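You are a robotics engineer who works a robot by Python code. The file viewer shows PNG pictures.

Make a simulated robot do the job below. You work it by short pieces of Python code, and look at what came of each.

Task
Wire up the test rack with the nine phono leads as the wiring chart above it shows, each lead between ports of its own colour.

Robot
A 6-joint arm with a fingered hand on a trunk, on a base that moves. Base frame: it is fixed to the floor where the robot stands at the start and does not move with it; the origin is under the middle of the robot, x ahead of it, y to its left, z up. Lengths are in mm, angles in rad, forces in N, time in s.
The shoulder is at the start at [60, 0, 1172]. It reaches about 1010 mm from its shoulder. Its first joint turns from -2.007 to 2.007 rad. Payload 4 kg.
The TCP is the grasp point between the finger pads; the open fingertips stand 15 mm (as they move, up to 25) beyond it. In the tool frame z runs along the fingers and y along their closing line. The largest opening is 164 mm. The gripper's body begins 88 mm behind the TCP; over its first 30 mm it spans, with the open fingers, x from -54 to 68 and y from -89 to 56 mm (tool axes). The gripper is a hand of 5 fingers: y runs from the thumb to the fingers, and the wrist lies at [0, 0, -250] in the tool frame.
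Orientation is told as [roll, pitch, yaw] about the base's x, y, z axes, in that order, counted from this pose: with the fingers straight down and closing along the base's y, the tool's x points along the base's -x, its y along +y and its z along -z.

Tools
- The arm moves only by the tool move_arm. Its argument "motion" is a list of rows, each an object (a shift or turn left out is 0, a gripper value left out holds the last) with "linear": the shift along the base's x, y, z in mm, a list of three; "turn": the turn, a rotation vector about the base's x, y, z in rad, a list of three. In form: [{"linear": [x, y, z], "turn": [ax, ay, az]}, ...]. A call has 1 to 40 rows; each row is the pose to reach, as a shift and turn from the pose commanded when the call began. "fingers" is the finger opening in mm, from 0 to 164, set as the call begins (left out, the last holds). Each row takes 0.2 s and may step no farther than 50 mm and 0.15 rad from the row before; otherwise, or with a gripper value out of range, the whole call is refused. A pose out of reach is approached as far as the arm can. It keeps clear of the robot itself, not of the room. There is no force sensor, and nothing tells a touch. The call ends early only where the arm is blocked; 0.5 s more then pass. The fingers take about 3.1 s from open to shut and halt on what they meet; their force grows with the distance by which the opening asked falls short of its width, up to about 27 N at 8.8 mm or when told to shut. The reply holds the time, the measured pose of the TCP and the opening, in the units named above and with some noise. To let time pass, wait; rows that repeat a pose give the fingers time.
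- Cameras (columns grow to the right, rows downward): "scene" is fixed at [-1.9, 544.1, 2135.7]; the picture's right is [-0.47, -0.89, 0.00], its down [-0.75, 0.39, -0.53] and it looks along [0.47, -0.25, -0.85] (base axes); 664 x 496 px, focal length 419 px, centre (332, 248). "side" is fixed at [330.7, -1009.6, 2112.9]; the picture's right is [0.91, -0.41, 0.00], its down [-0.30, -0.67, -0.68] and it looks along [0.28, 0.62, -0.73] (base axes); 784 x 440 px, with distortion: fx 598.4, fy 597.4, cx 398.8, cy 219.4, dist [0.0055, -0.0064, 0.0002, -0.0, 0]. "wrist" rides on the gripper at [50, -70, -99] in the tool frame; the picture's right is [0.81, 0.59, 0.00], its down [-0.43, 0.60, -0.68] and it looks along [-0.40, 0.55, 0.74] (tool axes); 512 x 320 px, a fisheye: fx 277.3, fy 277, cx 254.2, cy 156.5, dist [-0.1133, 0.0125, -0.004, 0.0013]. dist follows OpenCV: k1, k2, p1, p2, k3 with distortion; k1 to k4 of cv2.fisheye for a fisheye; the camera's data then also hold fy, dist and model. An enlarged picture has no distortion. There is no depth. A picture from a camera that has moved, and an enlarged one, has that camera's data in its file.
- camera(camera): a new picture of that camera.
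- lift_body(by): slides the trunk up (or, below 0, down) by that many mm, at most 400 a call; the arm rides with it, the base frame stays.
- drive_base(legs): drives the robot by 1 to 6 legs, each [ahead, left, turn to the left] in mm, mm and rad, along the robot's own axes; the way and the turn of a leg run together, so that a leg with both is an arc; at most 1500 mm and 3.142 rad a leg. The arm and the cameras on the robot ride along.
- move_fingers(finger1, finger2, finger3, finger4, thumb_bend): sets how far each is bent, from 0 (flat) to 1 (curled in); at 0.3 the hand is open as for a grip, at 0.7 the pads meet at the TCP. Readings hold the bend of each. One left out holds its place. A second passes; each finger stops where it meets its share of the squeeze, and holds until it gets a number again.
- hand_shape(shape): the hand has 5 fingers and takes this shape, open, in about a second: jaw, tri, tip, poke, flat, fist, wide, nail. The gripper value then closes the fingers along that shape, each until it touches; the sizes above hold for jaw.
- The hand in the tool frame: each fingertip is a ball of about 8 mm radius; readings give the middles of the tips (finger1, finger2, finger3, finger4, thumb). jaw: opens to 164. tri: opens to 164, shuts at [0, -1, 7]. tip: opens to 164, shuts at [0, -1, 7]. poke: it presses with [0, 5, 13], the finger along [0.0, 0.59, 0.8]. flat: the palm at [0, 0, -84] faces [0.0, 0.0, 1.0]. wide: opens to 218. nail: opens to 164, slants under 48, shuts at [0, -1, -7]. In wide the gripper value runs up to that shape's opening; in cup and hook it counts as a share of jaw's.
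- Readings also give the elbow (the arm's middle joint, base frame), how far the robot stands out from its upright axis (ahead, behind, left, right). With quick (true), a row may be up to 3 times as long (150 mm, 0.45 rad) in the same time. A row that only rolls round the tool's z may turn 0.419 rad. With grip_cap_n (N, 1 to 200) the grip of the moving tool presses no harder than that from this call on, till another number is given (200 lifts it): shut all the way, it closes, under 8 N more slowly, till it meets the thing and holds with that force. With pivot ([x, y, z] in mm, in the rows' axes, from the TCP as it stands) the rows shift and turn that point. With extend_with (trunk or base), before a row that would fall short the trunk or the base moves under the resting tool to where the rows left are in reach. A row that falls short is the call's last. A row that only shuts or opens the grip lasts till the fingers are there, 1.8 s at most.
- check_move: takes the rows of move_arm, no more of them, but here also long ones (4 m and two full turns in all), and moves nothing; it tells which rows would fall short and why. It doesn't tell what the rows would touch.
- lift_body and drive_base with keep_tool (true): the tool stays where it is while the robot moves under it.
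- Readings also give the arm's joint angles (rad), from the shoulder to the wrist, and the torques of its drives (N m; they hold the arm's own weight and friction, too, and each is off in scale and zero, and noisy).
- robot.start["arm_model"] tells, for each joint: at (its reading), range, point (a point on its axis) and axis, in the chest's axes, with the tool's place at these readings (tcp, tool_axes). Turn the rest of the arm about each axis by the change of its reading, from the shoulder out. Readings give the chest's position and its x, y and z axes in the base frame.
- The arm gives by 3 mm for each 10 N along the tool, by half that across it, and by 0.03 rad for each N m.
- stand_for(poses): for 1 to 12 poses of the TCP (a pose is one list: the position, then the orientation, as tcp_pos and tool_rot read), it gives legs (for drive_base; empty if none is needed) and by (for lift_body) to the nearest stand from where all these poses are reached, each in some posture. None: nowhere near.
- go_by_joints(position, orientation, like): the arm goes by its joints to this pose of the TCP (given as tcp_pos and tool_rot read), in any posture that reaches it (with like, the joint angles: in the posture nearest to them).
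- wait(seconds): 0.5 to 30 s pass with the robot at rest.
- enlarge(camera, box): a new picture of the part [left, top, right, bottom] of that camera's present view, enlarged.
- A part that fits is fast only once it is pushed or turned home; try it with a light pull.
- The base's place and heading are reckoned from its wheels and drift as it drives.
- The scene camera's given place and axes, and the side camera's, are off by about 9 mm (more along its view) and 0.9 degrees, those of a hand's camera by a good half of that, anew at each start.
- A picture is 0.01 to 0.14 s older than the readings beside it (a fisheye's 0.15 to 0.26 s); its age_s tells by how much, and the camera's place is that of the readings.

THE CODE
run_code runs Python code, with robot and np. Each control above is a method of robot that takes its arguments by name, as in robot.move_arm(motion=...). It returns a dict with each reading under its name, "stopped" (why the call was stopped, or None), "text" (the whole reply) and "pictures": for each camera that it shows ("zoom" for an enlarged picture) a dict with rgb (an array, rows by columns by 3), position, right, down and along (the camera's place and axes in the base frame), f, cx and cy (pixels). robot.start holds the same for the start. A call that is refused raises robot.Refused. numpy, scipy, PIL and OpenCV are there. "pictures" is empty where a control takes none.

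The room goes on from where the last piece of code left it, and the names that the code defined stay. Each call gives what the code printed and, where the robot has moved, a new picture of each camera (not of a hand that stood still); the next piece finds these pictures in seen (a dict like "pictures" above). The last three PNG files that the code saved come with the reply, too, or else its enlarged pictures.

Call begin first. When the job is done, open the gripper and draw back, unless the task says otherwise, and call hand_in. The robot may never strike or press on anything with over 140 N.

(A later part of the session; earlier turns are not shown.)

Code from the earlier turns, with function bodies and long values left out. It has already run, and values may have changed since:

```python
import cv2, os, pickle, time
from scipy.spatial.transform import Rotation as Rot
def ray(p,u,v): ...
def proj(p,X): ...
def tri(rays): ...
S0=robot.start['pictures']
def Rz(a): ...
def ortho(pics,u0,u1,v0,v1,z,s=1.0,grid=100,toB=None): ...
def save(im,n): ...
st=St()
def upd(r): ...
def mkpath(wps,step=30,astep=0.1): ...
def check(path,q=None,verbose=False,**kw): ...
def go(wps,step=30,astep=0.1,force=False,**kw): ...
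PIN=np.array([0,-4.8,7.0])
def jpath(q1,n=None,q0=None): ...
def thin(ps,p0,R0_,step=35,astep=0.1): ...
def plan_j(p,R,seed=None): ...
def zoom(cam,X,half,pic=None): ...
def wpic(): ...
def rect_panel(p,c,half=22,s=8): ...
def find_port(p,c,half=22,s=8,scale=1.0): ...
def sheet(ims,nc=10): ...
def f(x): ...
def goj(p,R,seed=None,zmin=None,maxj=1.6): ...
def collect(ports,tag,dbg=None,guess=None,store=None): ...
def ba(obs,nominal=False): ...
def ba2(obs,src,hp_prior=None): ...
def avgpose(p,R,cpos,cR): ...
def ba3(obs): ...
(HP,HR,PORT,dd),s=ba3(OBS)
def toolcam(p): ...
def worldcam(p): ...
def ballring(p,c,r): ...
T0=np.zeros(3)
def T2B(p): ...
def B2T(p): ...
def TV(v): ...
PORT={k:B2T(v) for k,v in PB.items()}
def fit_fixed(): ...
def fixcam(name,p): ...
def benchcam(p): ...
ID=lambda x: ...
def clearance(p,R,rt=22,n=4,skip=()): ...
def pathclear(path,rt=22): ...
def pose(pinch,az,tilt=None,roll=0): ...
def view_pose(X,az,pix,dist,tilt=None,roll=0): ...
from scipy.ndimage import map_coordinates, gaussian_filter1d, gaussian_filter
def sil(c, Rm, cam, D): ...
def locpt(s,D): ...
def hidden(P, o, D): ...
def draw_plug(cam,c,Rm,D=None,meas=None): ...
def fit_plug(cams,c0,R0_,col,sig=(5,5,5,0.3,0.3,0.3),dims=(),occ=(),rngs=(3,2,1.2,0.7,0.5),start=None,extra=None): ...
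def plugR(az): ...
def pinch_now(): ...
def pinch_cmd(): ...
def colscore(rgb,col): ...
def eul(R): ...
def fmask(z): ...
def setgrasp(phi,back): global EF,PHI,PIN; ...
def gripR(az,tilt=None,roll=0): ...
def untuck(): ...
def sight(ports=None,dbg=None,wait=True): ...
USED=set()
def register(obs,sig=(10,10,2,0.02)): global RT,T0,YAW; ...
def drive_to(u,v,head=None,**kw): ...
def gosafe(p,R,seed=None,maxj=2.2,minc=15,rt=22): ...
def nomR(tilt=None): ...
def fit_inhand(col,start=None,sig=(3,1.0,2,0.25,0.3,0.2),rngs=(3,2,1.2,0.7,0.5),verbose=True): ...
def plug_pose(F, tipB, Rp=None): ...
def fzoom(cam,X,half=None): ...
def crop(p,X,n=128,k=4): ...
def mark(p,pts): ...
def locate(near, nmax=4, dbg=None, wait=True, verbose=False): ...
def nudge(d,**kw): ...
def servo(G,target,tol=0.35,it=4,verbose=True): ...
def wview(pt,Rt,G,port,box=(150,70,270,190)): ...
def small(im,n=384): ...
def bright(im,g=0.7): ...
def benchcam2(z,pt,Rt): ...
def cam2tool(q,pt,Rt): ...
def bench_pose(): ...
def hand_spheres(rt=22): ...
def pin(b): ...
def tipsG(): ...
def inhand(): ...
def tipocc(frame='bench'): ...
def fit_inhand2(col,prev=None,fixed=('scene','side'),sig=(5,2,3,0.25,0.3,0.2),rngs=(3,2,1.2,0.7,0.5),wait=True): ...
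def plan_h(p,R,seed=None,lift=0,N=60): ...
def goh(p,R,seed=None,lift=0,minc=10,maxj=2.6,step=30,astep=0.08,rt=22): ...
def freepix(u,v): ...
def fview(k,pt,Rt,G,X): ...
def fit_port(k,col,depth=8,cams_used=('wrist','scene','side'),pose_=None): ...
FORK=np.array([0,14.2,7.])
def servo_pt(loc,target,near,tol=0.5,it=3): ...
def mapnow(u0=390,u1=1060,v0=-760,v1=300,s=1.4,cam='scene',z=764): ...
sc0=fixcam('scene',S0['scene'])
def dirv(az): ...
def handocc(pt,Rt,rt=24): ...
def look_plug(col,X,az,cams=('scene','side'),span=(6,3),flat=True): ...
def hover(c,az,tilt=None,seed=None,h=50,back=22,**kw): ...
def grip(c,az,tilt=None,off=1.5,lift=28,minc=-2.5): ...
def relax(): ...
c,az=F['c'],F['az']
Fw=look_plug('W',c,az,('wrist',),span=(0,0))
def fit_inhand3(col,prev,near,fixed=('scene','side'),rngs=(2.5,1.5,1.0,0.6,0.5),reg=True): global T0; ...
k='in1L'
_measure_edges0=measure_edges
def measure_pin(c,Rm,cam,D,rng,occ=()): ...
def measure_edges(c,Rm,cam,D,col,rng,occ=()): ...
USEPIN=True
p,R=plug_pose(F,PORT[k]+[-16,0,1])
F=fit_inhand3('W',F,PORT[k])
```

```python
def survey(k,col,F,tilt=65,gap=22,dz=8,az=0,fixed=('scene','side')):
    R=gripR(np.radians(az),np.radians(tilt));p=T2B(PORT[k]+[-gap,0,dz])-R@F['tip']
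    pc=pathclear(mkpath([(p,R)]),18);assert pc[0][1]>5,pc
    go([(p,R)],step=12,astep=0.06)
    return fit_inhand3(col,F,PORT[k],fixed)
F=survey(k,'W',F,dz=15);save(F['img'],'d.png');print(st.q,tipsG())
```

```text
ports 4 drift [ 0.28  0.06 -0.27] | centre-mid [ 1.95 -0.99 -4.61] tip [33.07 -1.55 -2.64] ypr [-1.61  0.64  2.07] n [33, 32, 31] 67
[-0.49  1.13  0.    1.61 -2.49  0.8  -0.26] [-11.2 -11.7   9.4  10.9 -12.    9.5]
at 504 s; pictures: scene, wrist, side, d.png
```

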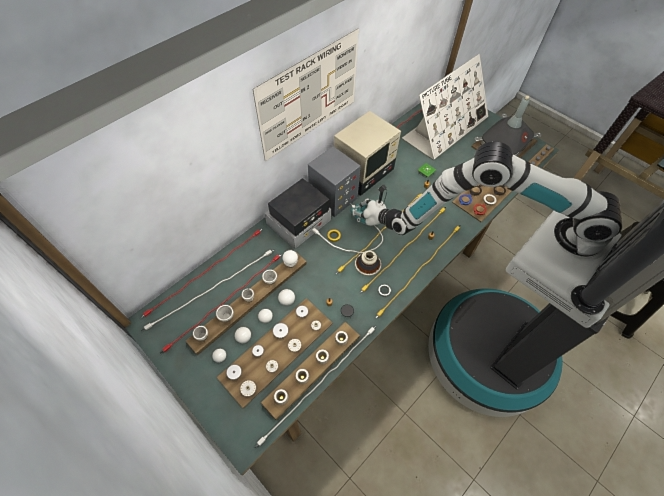

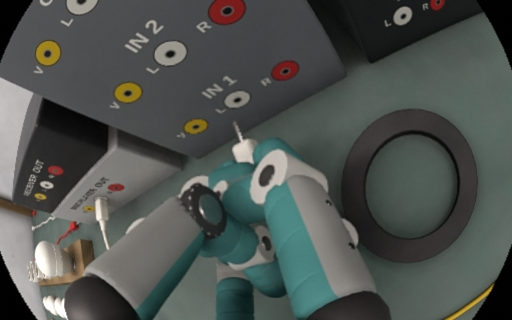

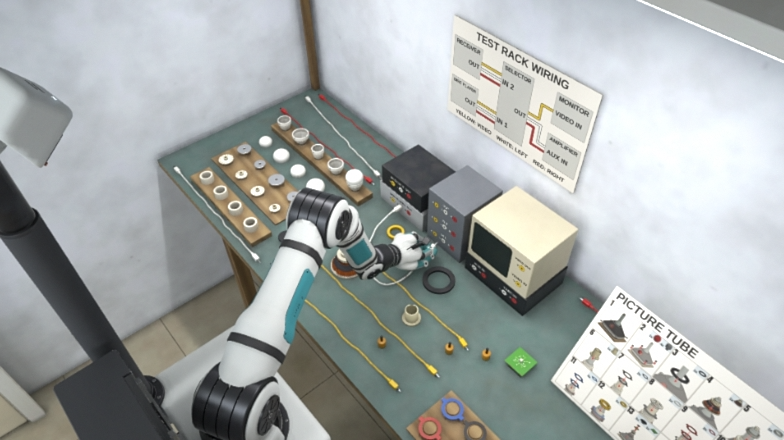

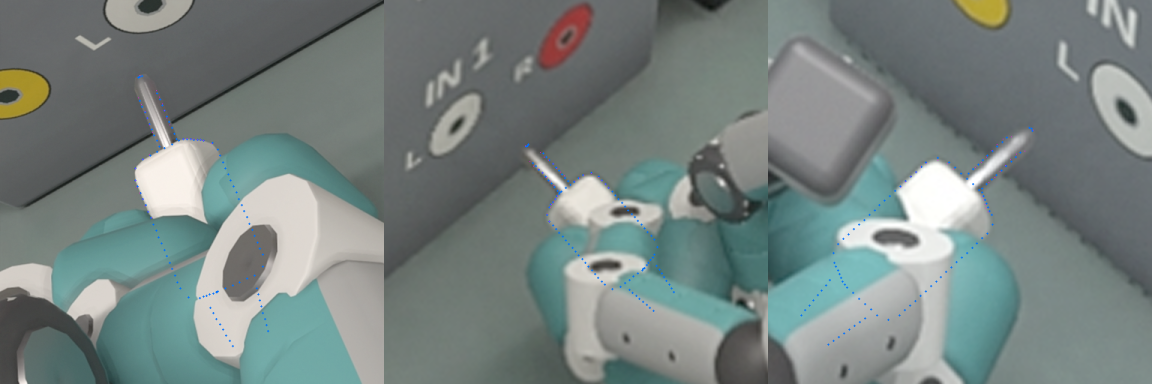

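```python
def servo(G,target,tol=0.35,it=4,verbose=False):
    for i in range(it):
        pt,Rt,n=locate(target,verbose=verbose);tip=pt+Rt@G['tip'];e=target-tip
        if (np.abs(e[1:]).max()<tol and abs(e[0])<1.2) or i==it-1: break
        nudge(e,step=8)
    print('servo ports',n,'err',e);assert n>=2
    return pt,Rt,e
def slide_in(k,col,G,push=10.0):
    global USEPIN
    p,R=plug_pose(G,PORT[k]+[-12,0,0]);cl=clearance(*plug_pose(G,PORT[k]+[push,0,0]),18);assert cl[0][1]>2,cl
    go([(p+TV([-6,0,5]),R),(p,R)],step=10,astep=0.06)
    go([plug_pose(G,PORT[k]+[-5,0,0.2])],step=8)
    pt,Rt,e=servo(G,PORT[k]+[-3.5,0,0.2])
    im0,tc=wview(pt,Rt,G,PORT[k],(200,95,280,175))
    # has the plug moved in the hand since the survey?
    Fc=fit_plug([tc],G['c'],G['R'],col,sig=(1,1,1,0.03,0.03,0.03),occ=handocc(np.zeros(3),np.eye(3),18),rngs=(1.2,0.7,0.5))
    dt=Fc['c']+Fc['R']@[25.4,0,0]-G['tip'];r_=G['tip']-HP;r_/=np.linalg.norm(r_);dt=Rt@(dt-r_*(dt@r_));print('tip shift in picture',dt,Fc['good'])
    if np.linalg.norm(dt[1:])>0.9:
        save(small(bright(im0)),'d.png');raise RuntimeError('plug moved in the hand')
    nudge([e[0]+3.5+2.5,e[1],e[2]+0.2],step=2);nudge([push-2.5,0,0.3],step=2.5)
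    pt,Rt,n=locate(PORT[k]);im1,tc=wview(pt,Rt,G,PORT[k],(200,95,280,175))
    USEPIN=False
    try: Fq=fit_port(k,col,7,('wrist',),(pt,Rt,n))
    finally: USEPIN=True
    print('hand-model tip',pt+Rt@G['tip']-PORT[k],tipsG())
    return Fq,np.hstack([small(bright(im0),320),small(bright(im1),320),small(Fq['img'],320)])
def push_home(k,col,tilt=68,release=True):
    global USEPIN
    USEPIN=False
    try:
        if release:
            pin(0.605);upd(robot.wait(seconds=0.6));nudge([-18,0,2],step=8)
        Fq=fit_port(k,col,7,('wrist',));ims=[small(Fq['img'],320)];dep=Fq['depth']
        assert dep>3.5 and Fq['good']>25,'plug is not in'
        tg=Fq['c']+Fq['R']@[-21.5,0,0];tg[1:]=0.5*(tg[1:]+PORT[k][1:])
        R=gripR(0,np.radians(tilt));p=T2B(tg+[-2,0,2])-R@FORK;cl=clearance(T2B(tg)-R@FORK,R,22);print(cl[:2]);assert cl[0][1]>2
        pin(0.615);go([(p,R)],astep=0.06,step=10)
        servo_pt(FORK,tg,PORT[k])
        for b_ in (0.64,0.66): pin(b_)
        tot=0
        for du in (7,3,3,2,2,2):
            nudge([du,0,du*0.08],step=3);tot+=du
            pt,Rt,n=locate(PORT[k]);Fq=fit_port(k,col,max(dep,9),('wrist',),(pt,Rt,n));dep=Fq['depth']
            print('  pushed',tot,'fork',pt+Rt@FORK-PORT[k],tipsG(),'j1,j6',np.array(st.r['joint torques'])[[0,5]])
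            if dep>12.6 or np.abs(st.tips[1,1]-st.tips[2,1])>8 or (pt+Rt@FORK-PORT[k])[0]>-27: break
        ims.append(small(Fq['img'],320))
        nudge([-7,0,0],step=4);pin(0.605);upd(robot.wait(seconds=0.5));nudge([-6,0,3],step=6)
        Fq=fit_port(k,col,12,('wrist',));ims.append(small(Fq['img'],320))
        if Fq['depth']>12.6: USED.add(k);print('HOME',k)
        return Fq,np.hstack(ims)
    finally: USEPIN=True
Fq,im=slide_in(k,'W',F);save(im,'d.png')
```

```text
servo ports 4 err [-0.71  0.1   0.27]
tip shift in picture [0.   0.08 0.04] 29
in1L depth 7.58 centre [-17.81  -0.43  -0.1 ] ypr [ 1.45 -0.4   2.58] [17] 16
hand-model tip [ 8.15 -0.14 -0.24] [-10.6 -11.8   8.6  12.3 -12.4   8.5]
at 510 s; pictures: scene, wrist, side, d.png
```

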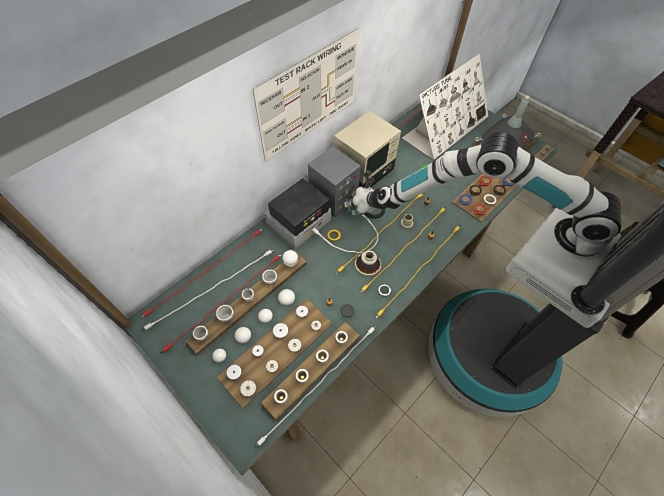

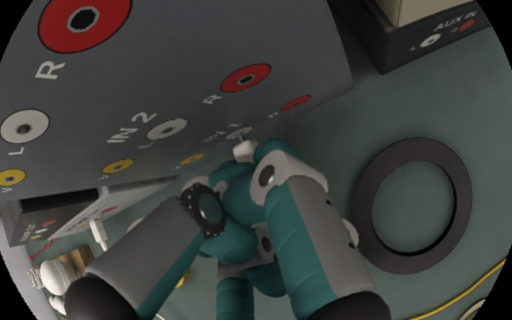

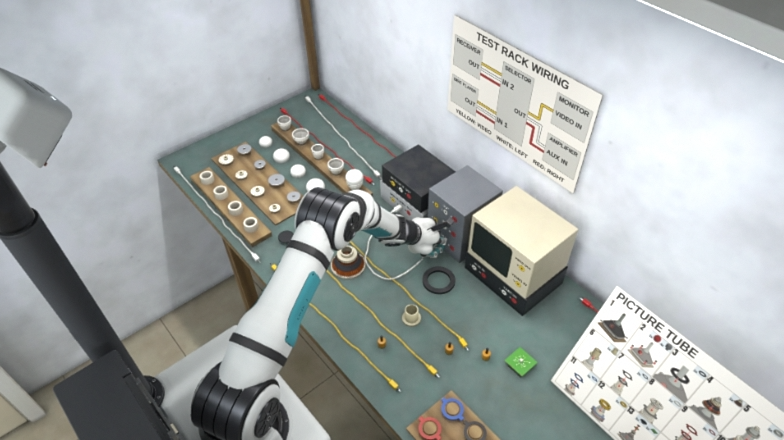

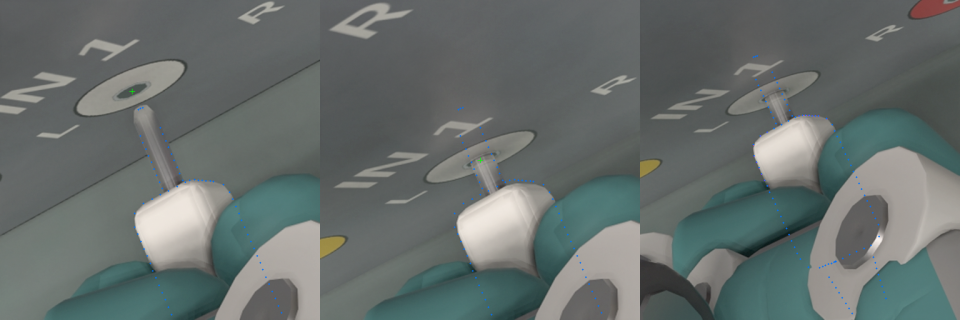

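```python
Fq,im=push_home(k,'W');save(im,'d.png')
```

```text
in1L depth 7.52 centre [-17.86  -0.59  -0.4 ] ypr [ 1.57 -0.69 -2.12] [55] 53
[('ringB', 12.6), ('table', 22.5)]
in1L depth 11.94 centre [-13.4   -1.01   0.58] ypr [ 3.37  2.39 -8.92] [50] 50
  pushed 7 fork [-35.06  -0.46  -1.52] [-10.8 -14.4   6.   10.5 -14.8   5.8] j1,j6 [1.36 1.57]
in1L depth 12.6 centre [-12.79  -0.65  -0.17] ypr [ 1.87 -0.42 -8.79] [41] 41
  pushed 10 fork [-29.56  -1.29   0.94] [-11.9 -17.4   7.1   8.2 -20.8   6.9] j1,j6 [1.54 1.12]
in1L depth 13.1 centre [-12.12  -1.52   1.03] ypr [  5.29   4.4  -15.23] [47] 46
  pushed 13 fork [-29.32  -0.75  -3.15] [-10.9  -9.6   7.    7.5 -16.2   6.8] j1,j6 [4.17 3.29]
in1L depth 12.95 centre [-12.42  -0.65   0.27] ypr [  2.28   1.57 -17.19] [62] 62
HOME in1L
at 531 s; pictures: scene, wrist, side, d.png
```

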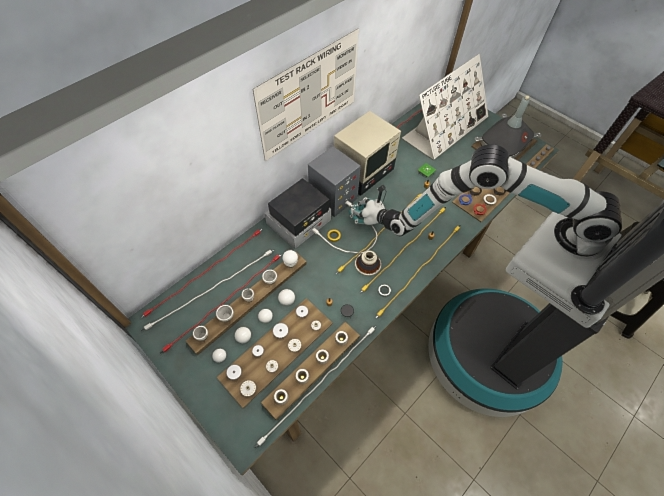

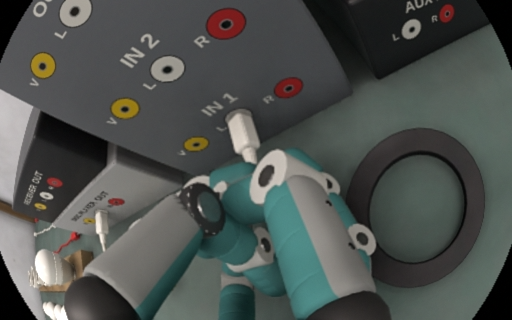

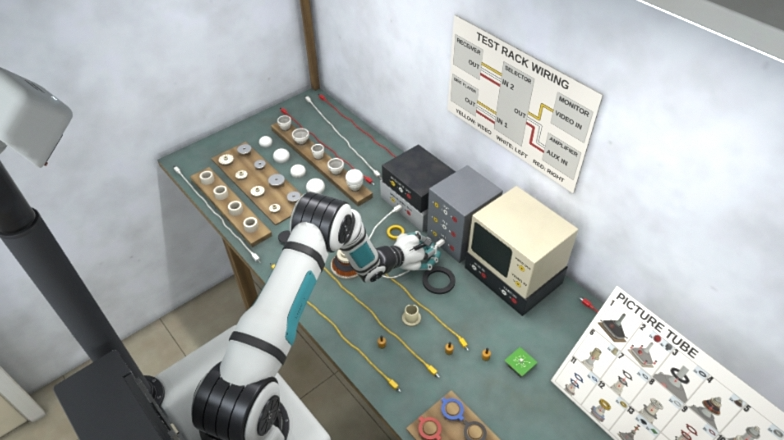

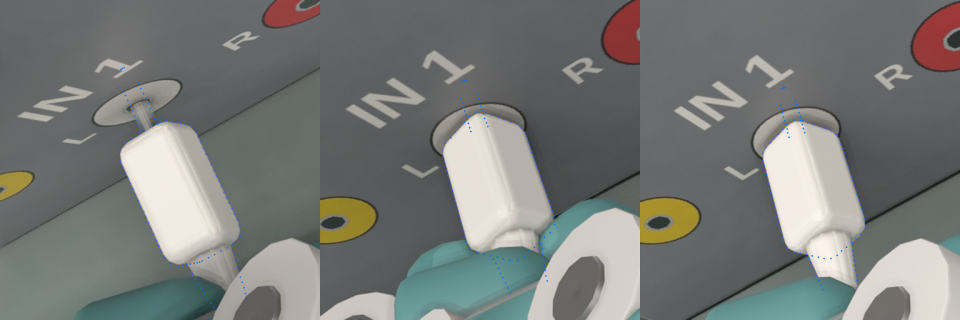

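```python
def leave():
    nudge([-12,0,22],step=12);nudge([-25,0,50],step=20)
leave()
goh(*pose((700,-480,950),np.radians(-45)))
sd0=fixcam('side',S0['side'])
def plane(cam,a,b):
    o,d1=ray(cam,*a);o,d2=ray(cam,*b);n=np.cross(d1,d2);return n/np.linalg.norm(n),n@o/np.linalg.norm(n)
for e1 in [((0,180),(312,0)),((0,150),(255,0))]:
    n1,c1=plane(sc0,*e1);n2,c2=plane(sd0,(625,0),(784,68))
    print([np.linalg.solve(np.array([n1,n2,[0,1,0]]),[c1,c2,v]).round() for v in (0,-600)])
Fa=look_plug('Y',(674,-545,765.7),np.radians(-90));Fb=look_plug('Y',(665,-52,765.7),np.radians(98))
for tl in (45,40,36): print(tl,clearance(*pose(Fa['c']+[0,1.5,4.5],Fa['az'],np.radians(tl)),26),clearance(*pose(Fb['c']+[0,-1.5,4.5],Fb['az'],np.radians(tl)),26))
save(mapnow(cam='side',v0=-650,v1=100,u0=520,u1=880,s=1.2),'o.png')
```

```text
[array([ 756.,    0., 1716.]), array([ 907., -600., 1637.])]
[array([1176.,    0., 1490.]), array([1544., -600., 1295.])]
plug [ 676.02 -551.27  765.94] ypr [-102.36   -3.27   -5.95] [78, 67] 100
plug [664.75 -56.74 765.22] ypr [93.22 -2.22  2.92] [80, 80] 111
45 [('table', -0.6), ('pot2', 6.8), ('pot3', 42.5), ('sleeve', 46.0)] [('yokeM', -6.7), ('yokeT', -2.0), ('yokeB', -1.9), ('table', -1.3)]
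40 [('table', -0.3), ('pot2', 6.8), ('pot3', 39.6), ('sleeve', 52.0)] [('yokeM', -5.3), ('table', -1.1), ('yokeT', 0.1), ('yokeB', 1.7)]
36 [('table', -0.1), ('pot2', 6.8), ('pot3', 37.3), ('sleeve', 57.4)] [('yokeM', -4.0), ('table', -0.9), ('yokeT', 3.6), ('yokeB', 4.7)]
at 536 s; pictures: scene, wrist, side, o.png
```

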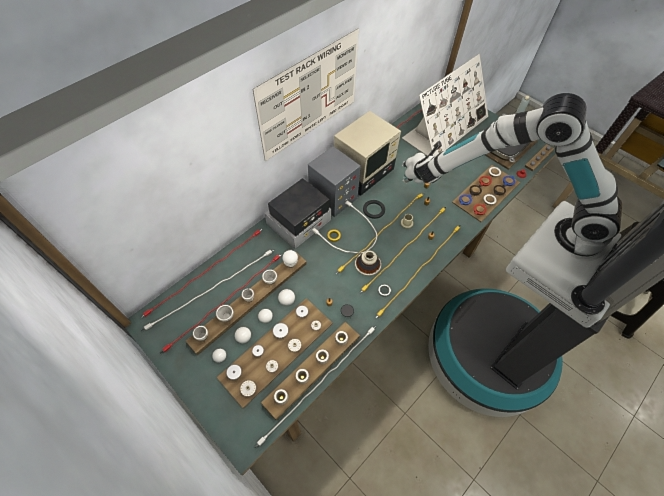

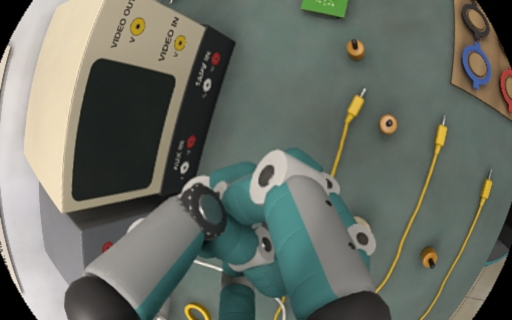

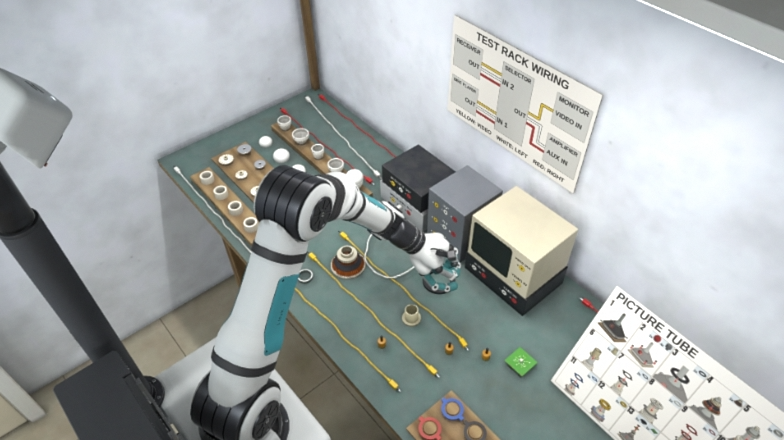

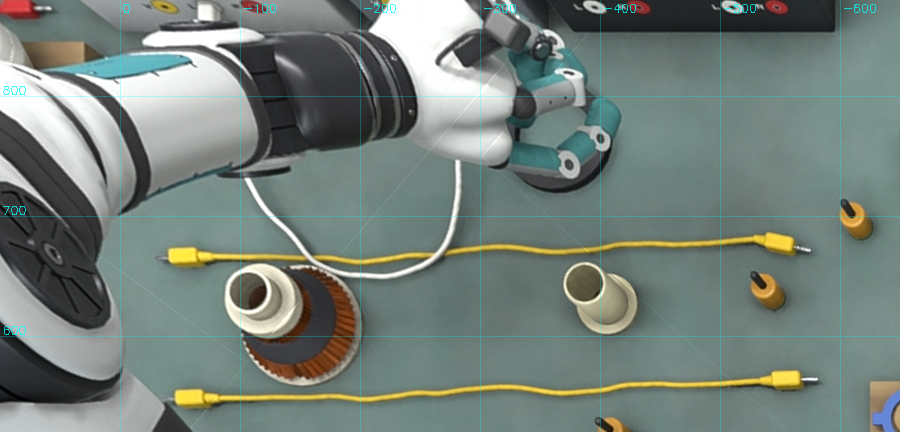

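```python
def pick(col,c,az,tilt=None,seed=None,h=45,cams=('wrist',),minc=-2.5,**kw):
    global T0
    hover(c,az,tilt,seed=seed,h=h,**kw);upd(robot.wait(seconds=0.5))
    Fw=look_plug(col,c,az,cams,span=(0,0));assert Fw['good']>30 and np.linalg.norm(Fw['c'][:2]-c[:2])<7,'look again'
    c2=Fw['c'].copy();c2[2]=max(765.7,min(c2[2],c[2]))if c[2]>767.5 else 765.7
    grip(c2,Fw['az'],tilt,minc=minc)
    F=fit_inhand2(col,None,fixed=())
    save(np.hstack([Fw['img'],small(F['img'],256)]),'d.png');return F
F=pick('Y',Fa['c'],Fa['az']);print(st.q)
```

```text
plug [ 676.89 -551.68  766.13] ypr [-100.71    0.78   -1.92] [59] 49
tips [-12.8 -17.2   8.1   9.6 -13.6   6.3] -> [-12.8 -17.2   8.1   9.6 -13.6   6.3] gap 22.8
 wrist only: tip [29.75  1.5   1.33] [ 5.18 -4.93 -0.62] 30 30
in hand: centre-mid [ 2.92 -2.38 -2.2 ] tip [29.75  1.5   1.33] yaw,pitch(down+),roll [ 5.18 -4.93 -0.62] n [30] 30
[-0.24  1.14  0.    1.34 -0.76  1.19 -0.64]
at 551 s; pictures: scene, wrist, side, d.png
```

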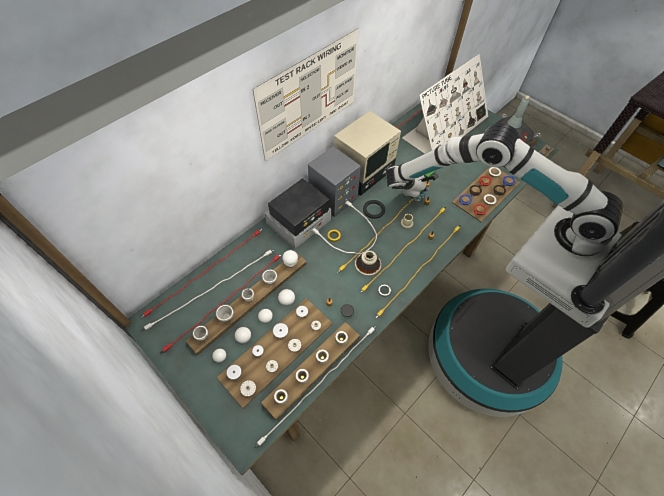

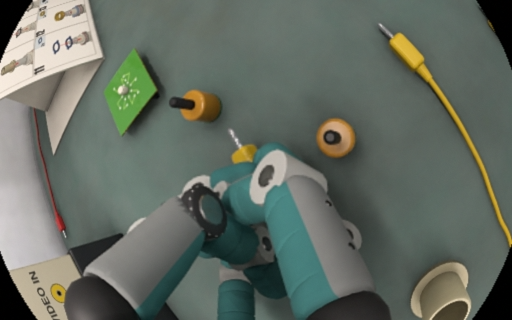

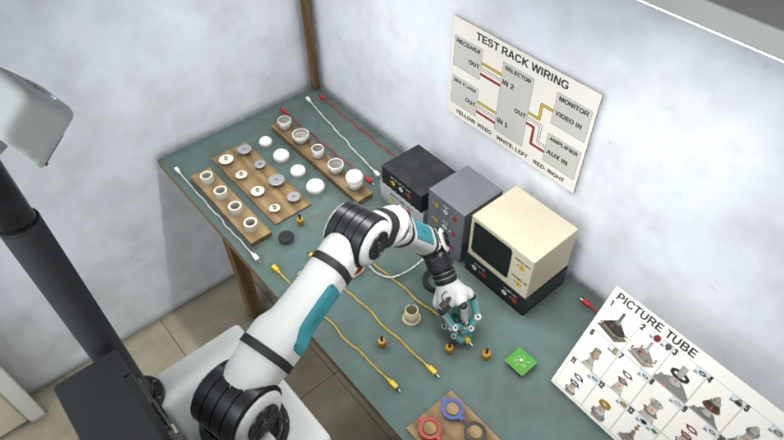

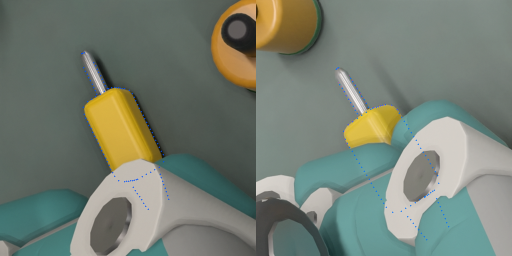

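```python
def wp(u,v,z,az,tl=45): return pose((u,v,z),np.radians(az),np.radians(tl))
W=[wp(680,-520,860,-90),wp(660,-450,950,-75),wp(640,-360,1040,-60),wp(640,-280,1120,-50),wp(670,-220,1180,-45)]
print(check(mkpath(W)))
go(W,step=22,astep=0.06);print(st.q,tipsG())
F=fit_inhand2('Y',F,fixed=())
```

```text
(array([-0.78,  0.56,  0.  ,  1.3 , -0.81,  1.37, -1.36]), np.float64(1.9879326624382873e-15), np.float64(0.04059695293256449), np.float64(0.07982521592814407))
[-0.77  0.56  0.    1.29 -0.81  1.37 -1.36] [-12.8 -17.2   8.1  10.  -12.8   7.9]
 wrist only: tip [29.39  1.2   6.1 ] [  5.82 -10.46   7.53] 29 21
in hand: centre-mid [ 2.07 -2.73  0.43] tip [29.39  1.2   6.1 ] yaw,pitch(down+),roll [  5.82 -10.46   7.53] n [29] 21
at 557 s; pictures: scene, wrist, side, 1468_zoom.png
```

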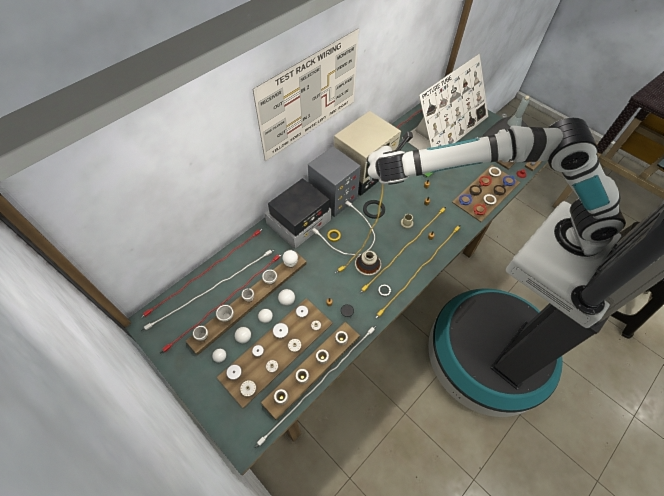

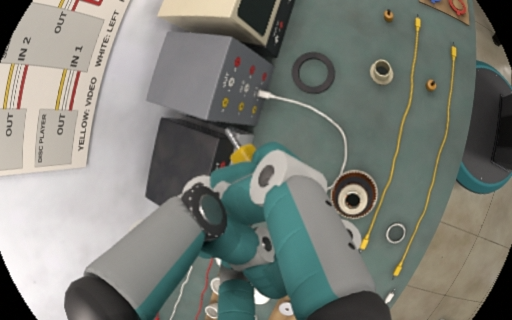

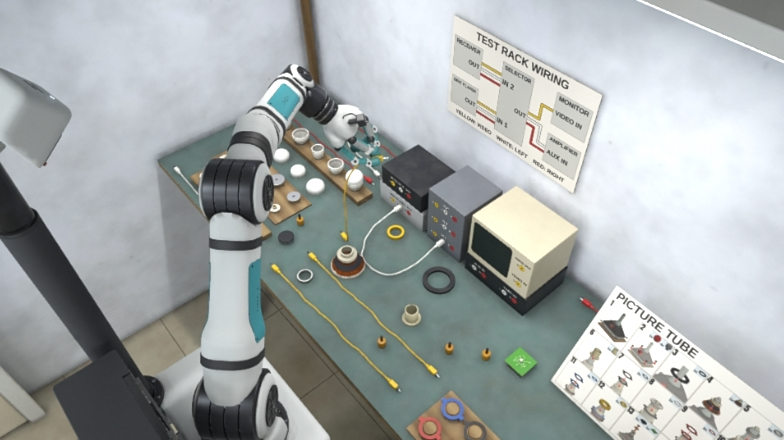

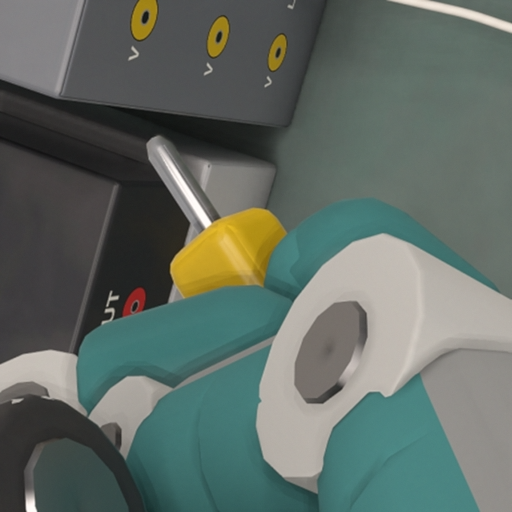

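```python
drive_to(55,-330,keep_tool=True);print(st.q,pinch_now(),tipsG())
W=[wp(715,-130,1215,-30),wp(740,-95,1260,-25),wp(745,-90,1310,-25)]
print(check(mkpath(W)))
go(W,step=15,astep=0.06);upd(robot.wait(seconds=1.5));print(st.q,tipsG())
def find_blob(col,X,cam,half=60):
    p=fzoom(cam,X,half);return p
X=np.array([680,-60,830.])
a=fzoom('scene',X,70);b=fzoom('side',X,70);save(np.hstack([cv2.resize(a['rgb'],(440,440)),b['rgb'][:440]]),'d.png');print(a['rgb'].shape,b['rgb'].shape)
```

```text
base [  56.99 -328.73    0.4 ] 0.017
[-0.47  0.2   0.    1.81 -0.89  1.06 -1.44] [ 670.69 -220.65 1179.83] [-13.3 -17.4   8.6   9.9 -12.    6. ]
(array([-0.56,  0.35,  0.  ,  1.27, -0.72,  1.14, -1.94]), np.float64(2.235674344937424e-15), np.float64(0.2721624619075922), np.float64(0.07710023402481725))
[-0.56  0.36  0.    1.27 -0.72  1.14 -1.94] [-13.3 -17.4   8.6   9.9 -12.    6. ]
(496, 664, 3) (443, 784, 3)
at 567 s; pictures: scene, wrist, side, d.png
```

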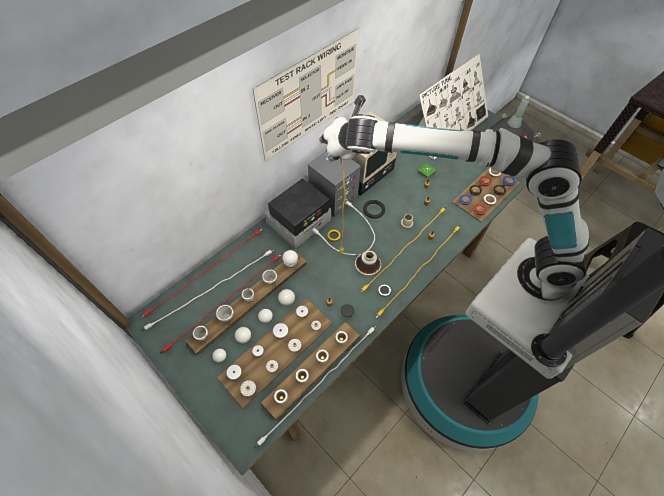

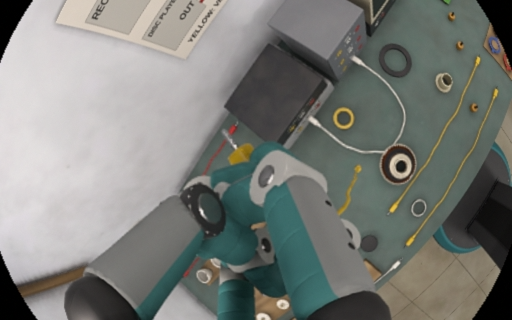

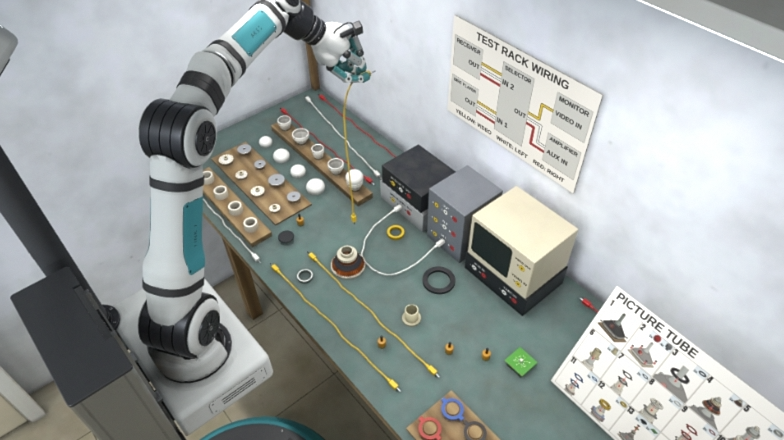

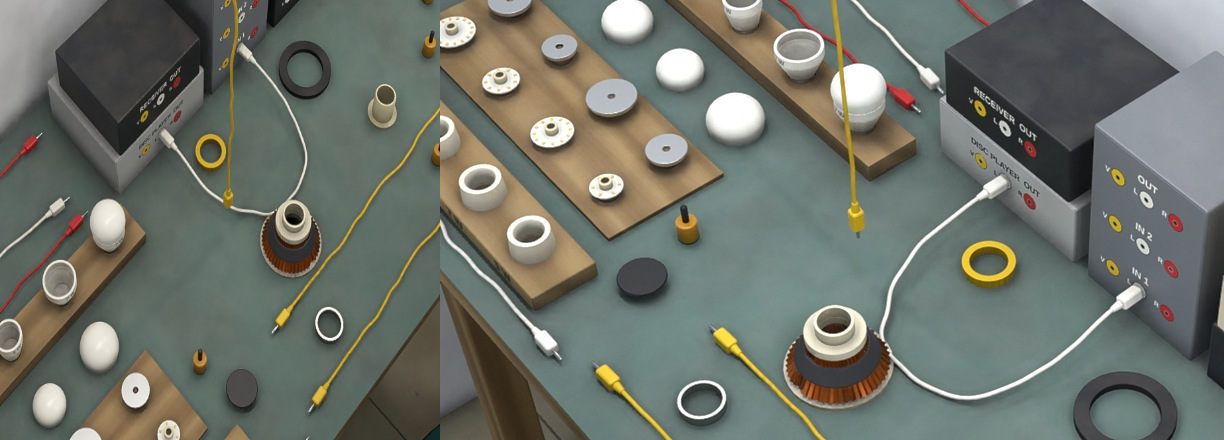

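```python
Bh,e=tri([ray(sc0,342,249),ray(sd0,353,218)]);off=Bh-pinch_now();print(Bh,e,off,Rz(np.radians(25))@off)
HANG=Rz(np.radians(25))@off
def hangwp(B,az,tl=45): return wp(*(np.array(B,float)-Rz(np.radians(az))@HANG),az,tl)
W=[hangwp((695,-250,850),-35),hangwp((700,-455,850),-45)]
print(check(mkpath(W)))
go(W,step=18,astep=0.06);upd(robot.wait(seconds=2.5))
go([hangwp((700,-455,788),-45)],step=12)
W=[hangwp((700,-440,765),-45),hangwp((700,-400,730),-42),hangwp((700,-330,660),-38),hangwp((700,-250,570),-32),hangwp((700,-170,480),-25),hangwp((712,-100,400),-15)]
print(check(mkpath(W)),pathclear(mkpath(W)))
go(W,step=15,astep=0.06);print(pinch_now(),st.q,tipsG())
```

```text
[686.6  -84.38 850.85] [1.1660054360889993, 1.1660054360886174] [ -59.8     4.5  -458.82] [ -56.1   -21.19 -458.82]
(array([ 0.08,  0.21,  0.  ,  1.47, -0.62,  0.92, -2.17]), np.float64(1.8903609396312955e-15), np.float64(0.2902083515849281), np.float64(0.04901208871838225))
(array([-0.5 ,  0.9 ,  0.  ,  1.64, -1.59,  0.52, -0.94]), np.float64(2.505781690730895e-15), np.float64(0.550622614912861), np.float64(0.07713661368176128)) [('disc', 69.6), ('ringY', 81.4), ('sel', 83.9)]
[771.09 -93.62 857.44] [-0.5   0.89  0.    1.64 -1.61  0.52 -0.92] [-10.8 -20.7   8.5   8.7  -7.    3.9]
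at 585 s; pictures: scene, wrist, side
```

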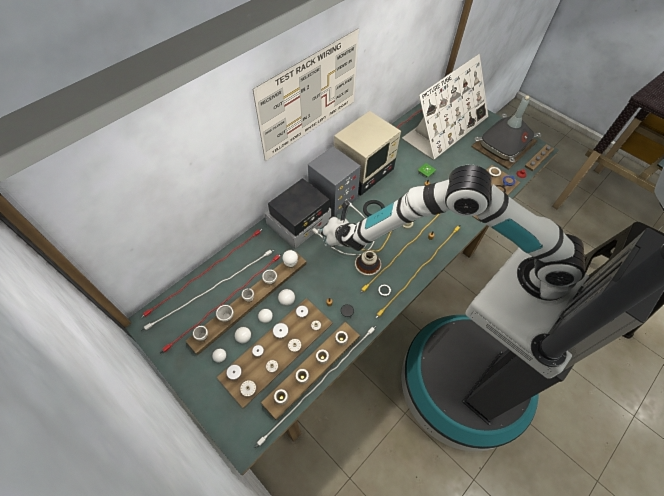

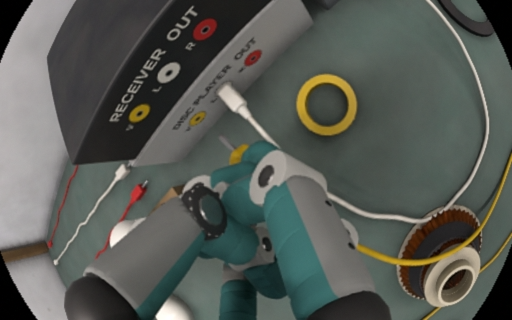

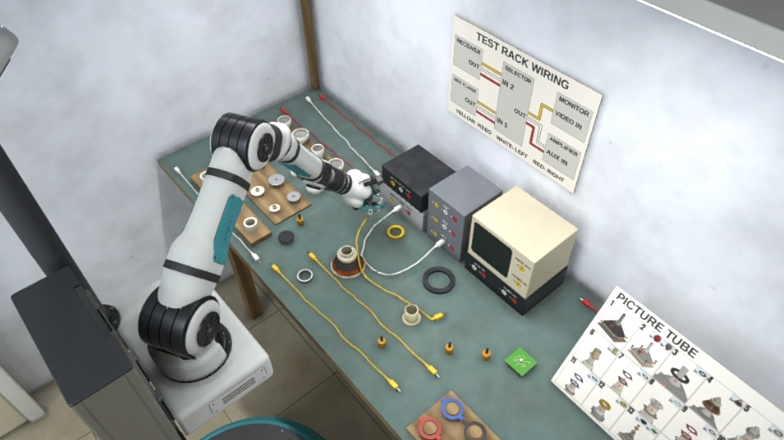

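```python
def setdown(u,v,az,tl=45,seed=None,z=773.5):
    goh(*wp(u,v,815,az,tl),seed=seed)
    cl=[x for x in clearance(*wp(u,v,z,az,tl),24) if x[0]!='table'];assert cl[0][1]>3,cl
    go([wp(u,v,785,az,tl)],step=10);go([wp(u,v,z,az,tl)],step=4)
    pin(0.60);upd(robot.wait(seconds=0.8))
    go([wp(u,v,790,az,tl)],step=6);d=dirv(np.radians(az))
    go([wp(u-25*d[0],v-25*d[1],825,az,tl)],step=15);upd(robot.wait(seconds=0.5))
def find_plug(col,X,cams=('wrist',),R_=45,z=765.7):
    # coarse search on a top-down resample, then outline fit
    X=np.array(X,float);cs_=[]
    for cn in cams:
        if cn=='wrist': wb=benchcam(wpic());cs_.append(benchcam(zoom('wrist',[X[0],X[1],z],95,wb)))
        else: cs_.append(fzoom(cn,[X[0],X[1],z]))
    s=2.;ms=[]
    for c_ in cs_:
        im=ortho([c_],X[0]-R_-25,X[0]+R_+25,X[1]-R_-25,X[1]+R_+25,z,s,grid=0,toB=ID);ms.append((colscore(im,col)>0.6).astype(np.float32))
    m=np.mean(ms,0);n=m.shape[0];yy,xx=np.mgrid[-60:61,-60:61]/s;best=(-9,)
    for a in np.radians(np.arange(0,360,6)):
        al=-yy*np.cos(a)-xx*np.sin(a);ac=yy*np.sin(a)-xx*np.cos(a)
        pos=((np.abs(al)<11)&(np.abs(ac)<5.5))|((al<-11)&(al>-27)&(np.abs(ac)<2.2));neg=((np.abs(al)<14)&(np.abs(ac)>9.5)&(np.abs(ac)<13))|((al>16)&(al<27)&(np.abs(ac)<7))|((al<-17)&(al>-26)&(np.abs(ac)>6)&(np.abs(ac)<10))
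        K=pos/pos.sum()-neg/neg.sum();r_=cv2.filter2D(m,-1,K.astype(np.float32),borderType=cv2.BORDER_CONSTANT);r_[:50]=r_[-50:]=r_[:,:50]=r_[:,-50:]=-9
        j=np.unravel_index(r_.argmax(),r_.shape)
        if r_[j]>best[0]: best=(r_[j],a,j)
    sc,a,(iy,ix)=best;c=np.array([X[0]+R_+25-iy/s,X[1]+R_+25-ix/s,z]);a=(a+np.pi)%(2*np.pi)-np.pi
    print('coarse',round(float(sc),2),c,round(np.degrees(a)));return look_plug(col,c,a,cams,span=(3,0.01))
setdown(750,-50,35,seed=[-0.25,1,0,1.6,-1.2,-0.4,-2.4])
Fa=find_plug('Y',(755,-45));Fb=find_plug('Y',(700,-450),('side',))
save(np.hstack([Fa['img'],Fb['img']]),'d.png')
```

```text
coarse 0.95 [758.5 -47.  765.7] 48
plug [757.2  -48.82 765.59] ypr [46.67  0.85 -1.74] [76] 67
coarse 0.94 [ 690.5 -457.5  765.7] 18
plug [ 687.45 -459.41  765.79] ypr [13.95 -2.12 -4.97] [77] 63
at 595 s; pictures: scene, wrist, side, d.png
```

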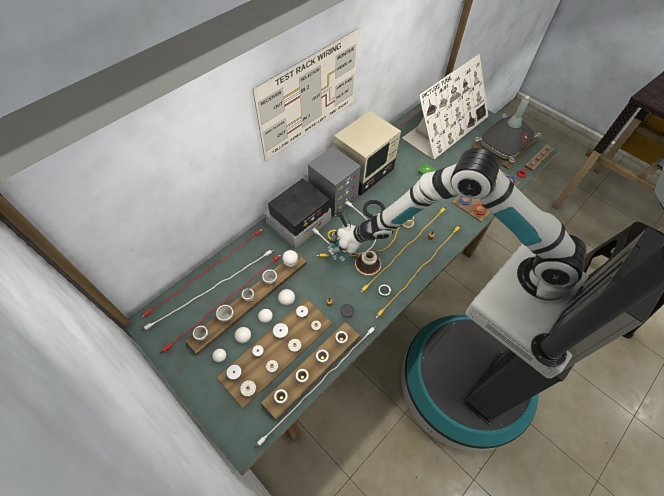

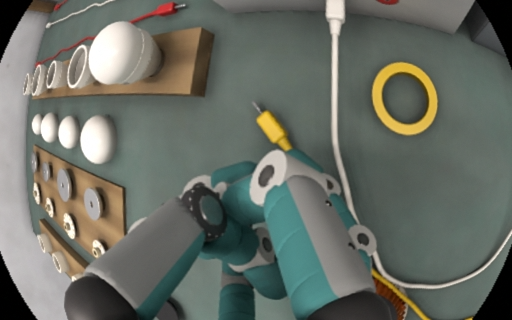

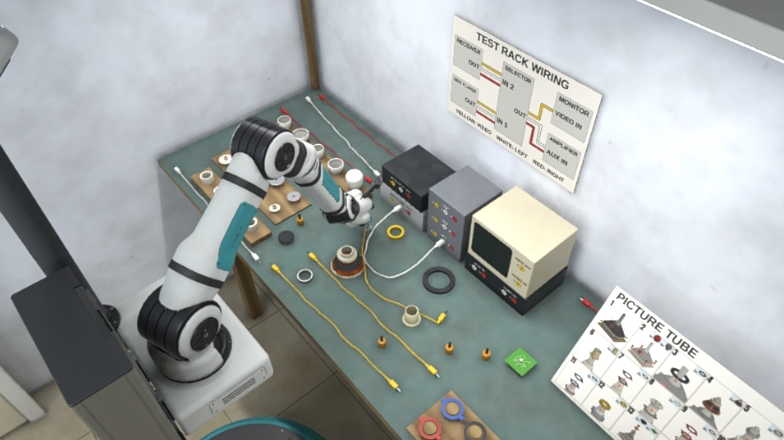

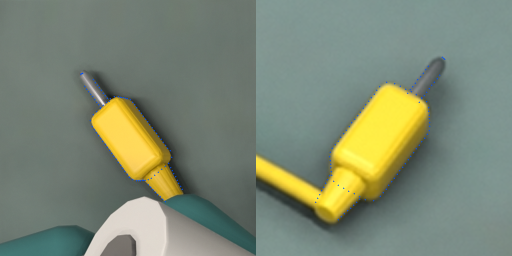

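```python
F=pick('Y',Fa['c'],Fa['az'])
k='discV'
goh(*wp(785,-60,830,0,60),seed=[-0.45,1,0,1.6,-2.3,0.6,-0.5],lift=10);print(st.q,tipsG())
F=survey(k,'Y',F,dz=15);save(F['img'],'d.png');print(st.q,tipsG())
```

```text
plug [756.36 -49.66 765.81] ypr [46.88  0.09 -1.81] [61] 58
tips [-14.9 -16.9  10.5  10.  -17.6   6.8] -> [-14.8 -18.2  10.5   9.1 -17.7   7. ] gap 24.2
 wrist only: tip [29.23 -5.41  0.36] [-10.44  -2.69   8.13] 36 36
in hand: centre-mid [ 3.36 -3.66  0.72] tip [29.23 -5.41  0.36] yaw,pitch(down+),roll [-10.44  -2.69   8.13] n [36] 36
[-0.52  1.02  0.    1.69 -2.4   0.7  -0.33] [-15.5 -18.6  10.    9.1 -17.7   7. ]
ports 3 drift [-1.52 -2.15 -0.8 ] | centre-mid [ 4.43 -1.89 -4.06] tip [30.21 -2.07 -5.41] ypr [-7.65 -0.37  1.32] n [33, 29, 32] 70
[-0.52  1.15  0.    1.58 -2.45  0.8  -0.28] [-15.5 -18.6  10.    9.1 -17.7   7. ]
at 613 s; pictures: scene, wrist, side, d.png
```

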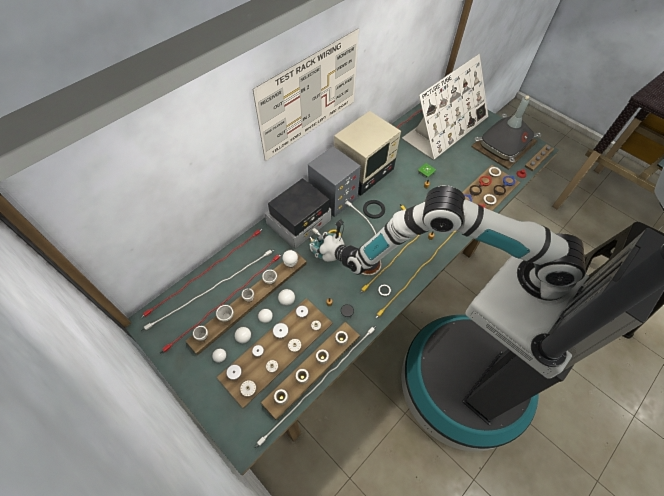

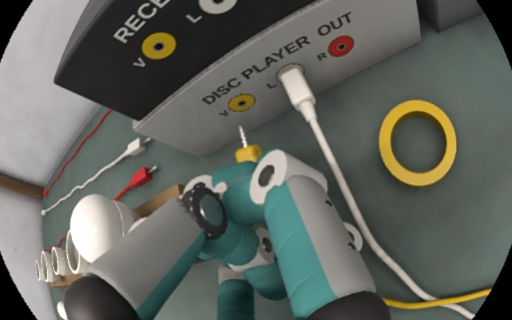

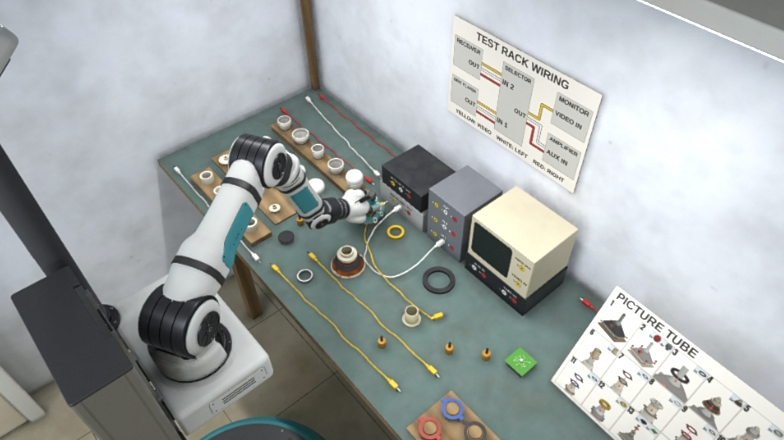

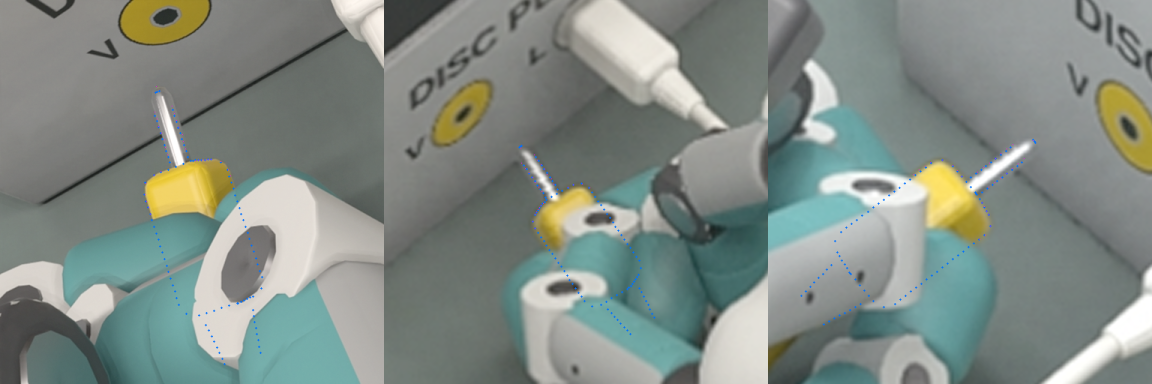

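```python
Fq,im=slide_in(k,'Y',F);save(im,'d.png')
if Fq['depth']>5:
    Fq,im2=push_home(k,'Y');save(np.vstack([im,im2]),'d.png')
```

```text
servo ports 4 err [-0.27 -0.41  0.41]
tip shift in picture [-0.   -0.19 -0.09] 30
discV depth 7.04 centre [-18.35   0.01   0.52] ypr [-0.18  1.56 -0.91] [14] 14
hand-model tip [ 8.46 -0.12  0.73] [-14.9 -19.3   9.7   8.8 -19.8   7.2]
discV depth 6.99 centre [-18.39  -0.7   -0.37] ypr [ 1.83 -0.94 -3.18] [48] 47
[('table', 18.0), ('ringY', 28.8)]
discV depth 8.05 centre [-17.31  -1.16  -0.23] ypr [ 3.08 -0.37 -3.24] [40] 40
  pushed 7 fork [-36.99  -1.64  -1.23] [-10.4 -13.9   7.1  10.3 -14.3   6.9] j1,j6 [2.38 2.38]
off by 8.793195969349968 0.017090107840254876 clock: 634.0
tcp_pos: [797.7, 175.8, 809.0]
tool_rot: [-1.17, 0.003, 1.864]
gripper_width: 21.4
shape: fingers
bend: [0.94, 0.66, 0.66, 0.82, 1.0]
fingertips: [[-18.3, 4.0, -36.4], [10.7, 12.5, 7.9], [-7.4, 14.9, 6.0], [7.2, 3.6, -13.7], [-0.4, 33.3, -51.6]]
joint angles: [-0.501, 1.203, 0.0, 1.531, -2.48, 0.829, -0.269]
joint torques: [3.97, -32.44, 0.36, -14.4, -0.69, 3.15, -0.09]
elbow: [441.6,
Traceback (most recent call last):
  File "code79", line 43, in push_home
    nudge([du,0,du*0.08],step=3);tot+=du
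    ~~~~~^^^^^^^^^^^^^^^^^^^^^^^
  File "code46", line 26, in nudge
    def nudge(d,**kw): return go([(st.cmdp+TV(d),None)],force=True,**kw)
                              ~~^^^^^^^^^^^^^^^^^^^^^^^^^^^^^^^^^^^^^^^^
  File "code9", line 66, in go
    return run_path(path,**kw)
  File "code9", line 48, in run_path
    print('off by',e,ea,r['text'][:400]); st.cmdp,st.cmdR=st.p.copy(),st.R.copy(); raise RuntimeError('move fell short')
                                                                                   ^^^^^^^^^^^^^^^^^^^^^^^^^^^^^^^^^^^^^
RuntimeError: move fell short
at 634 s; pictures: scene, wrist, side, d.png
```

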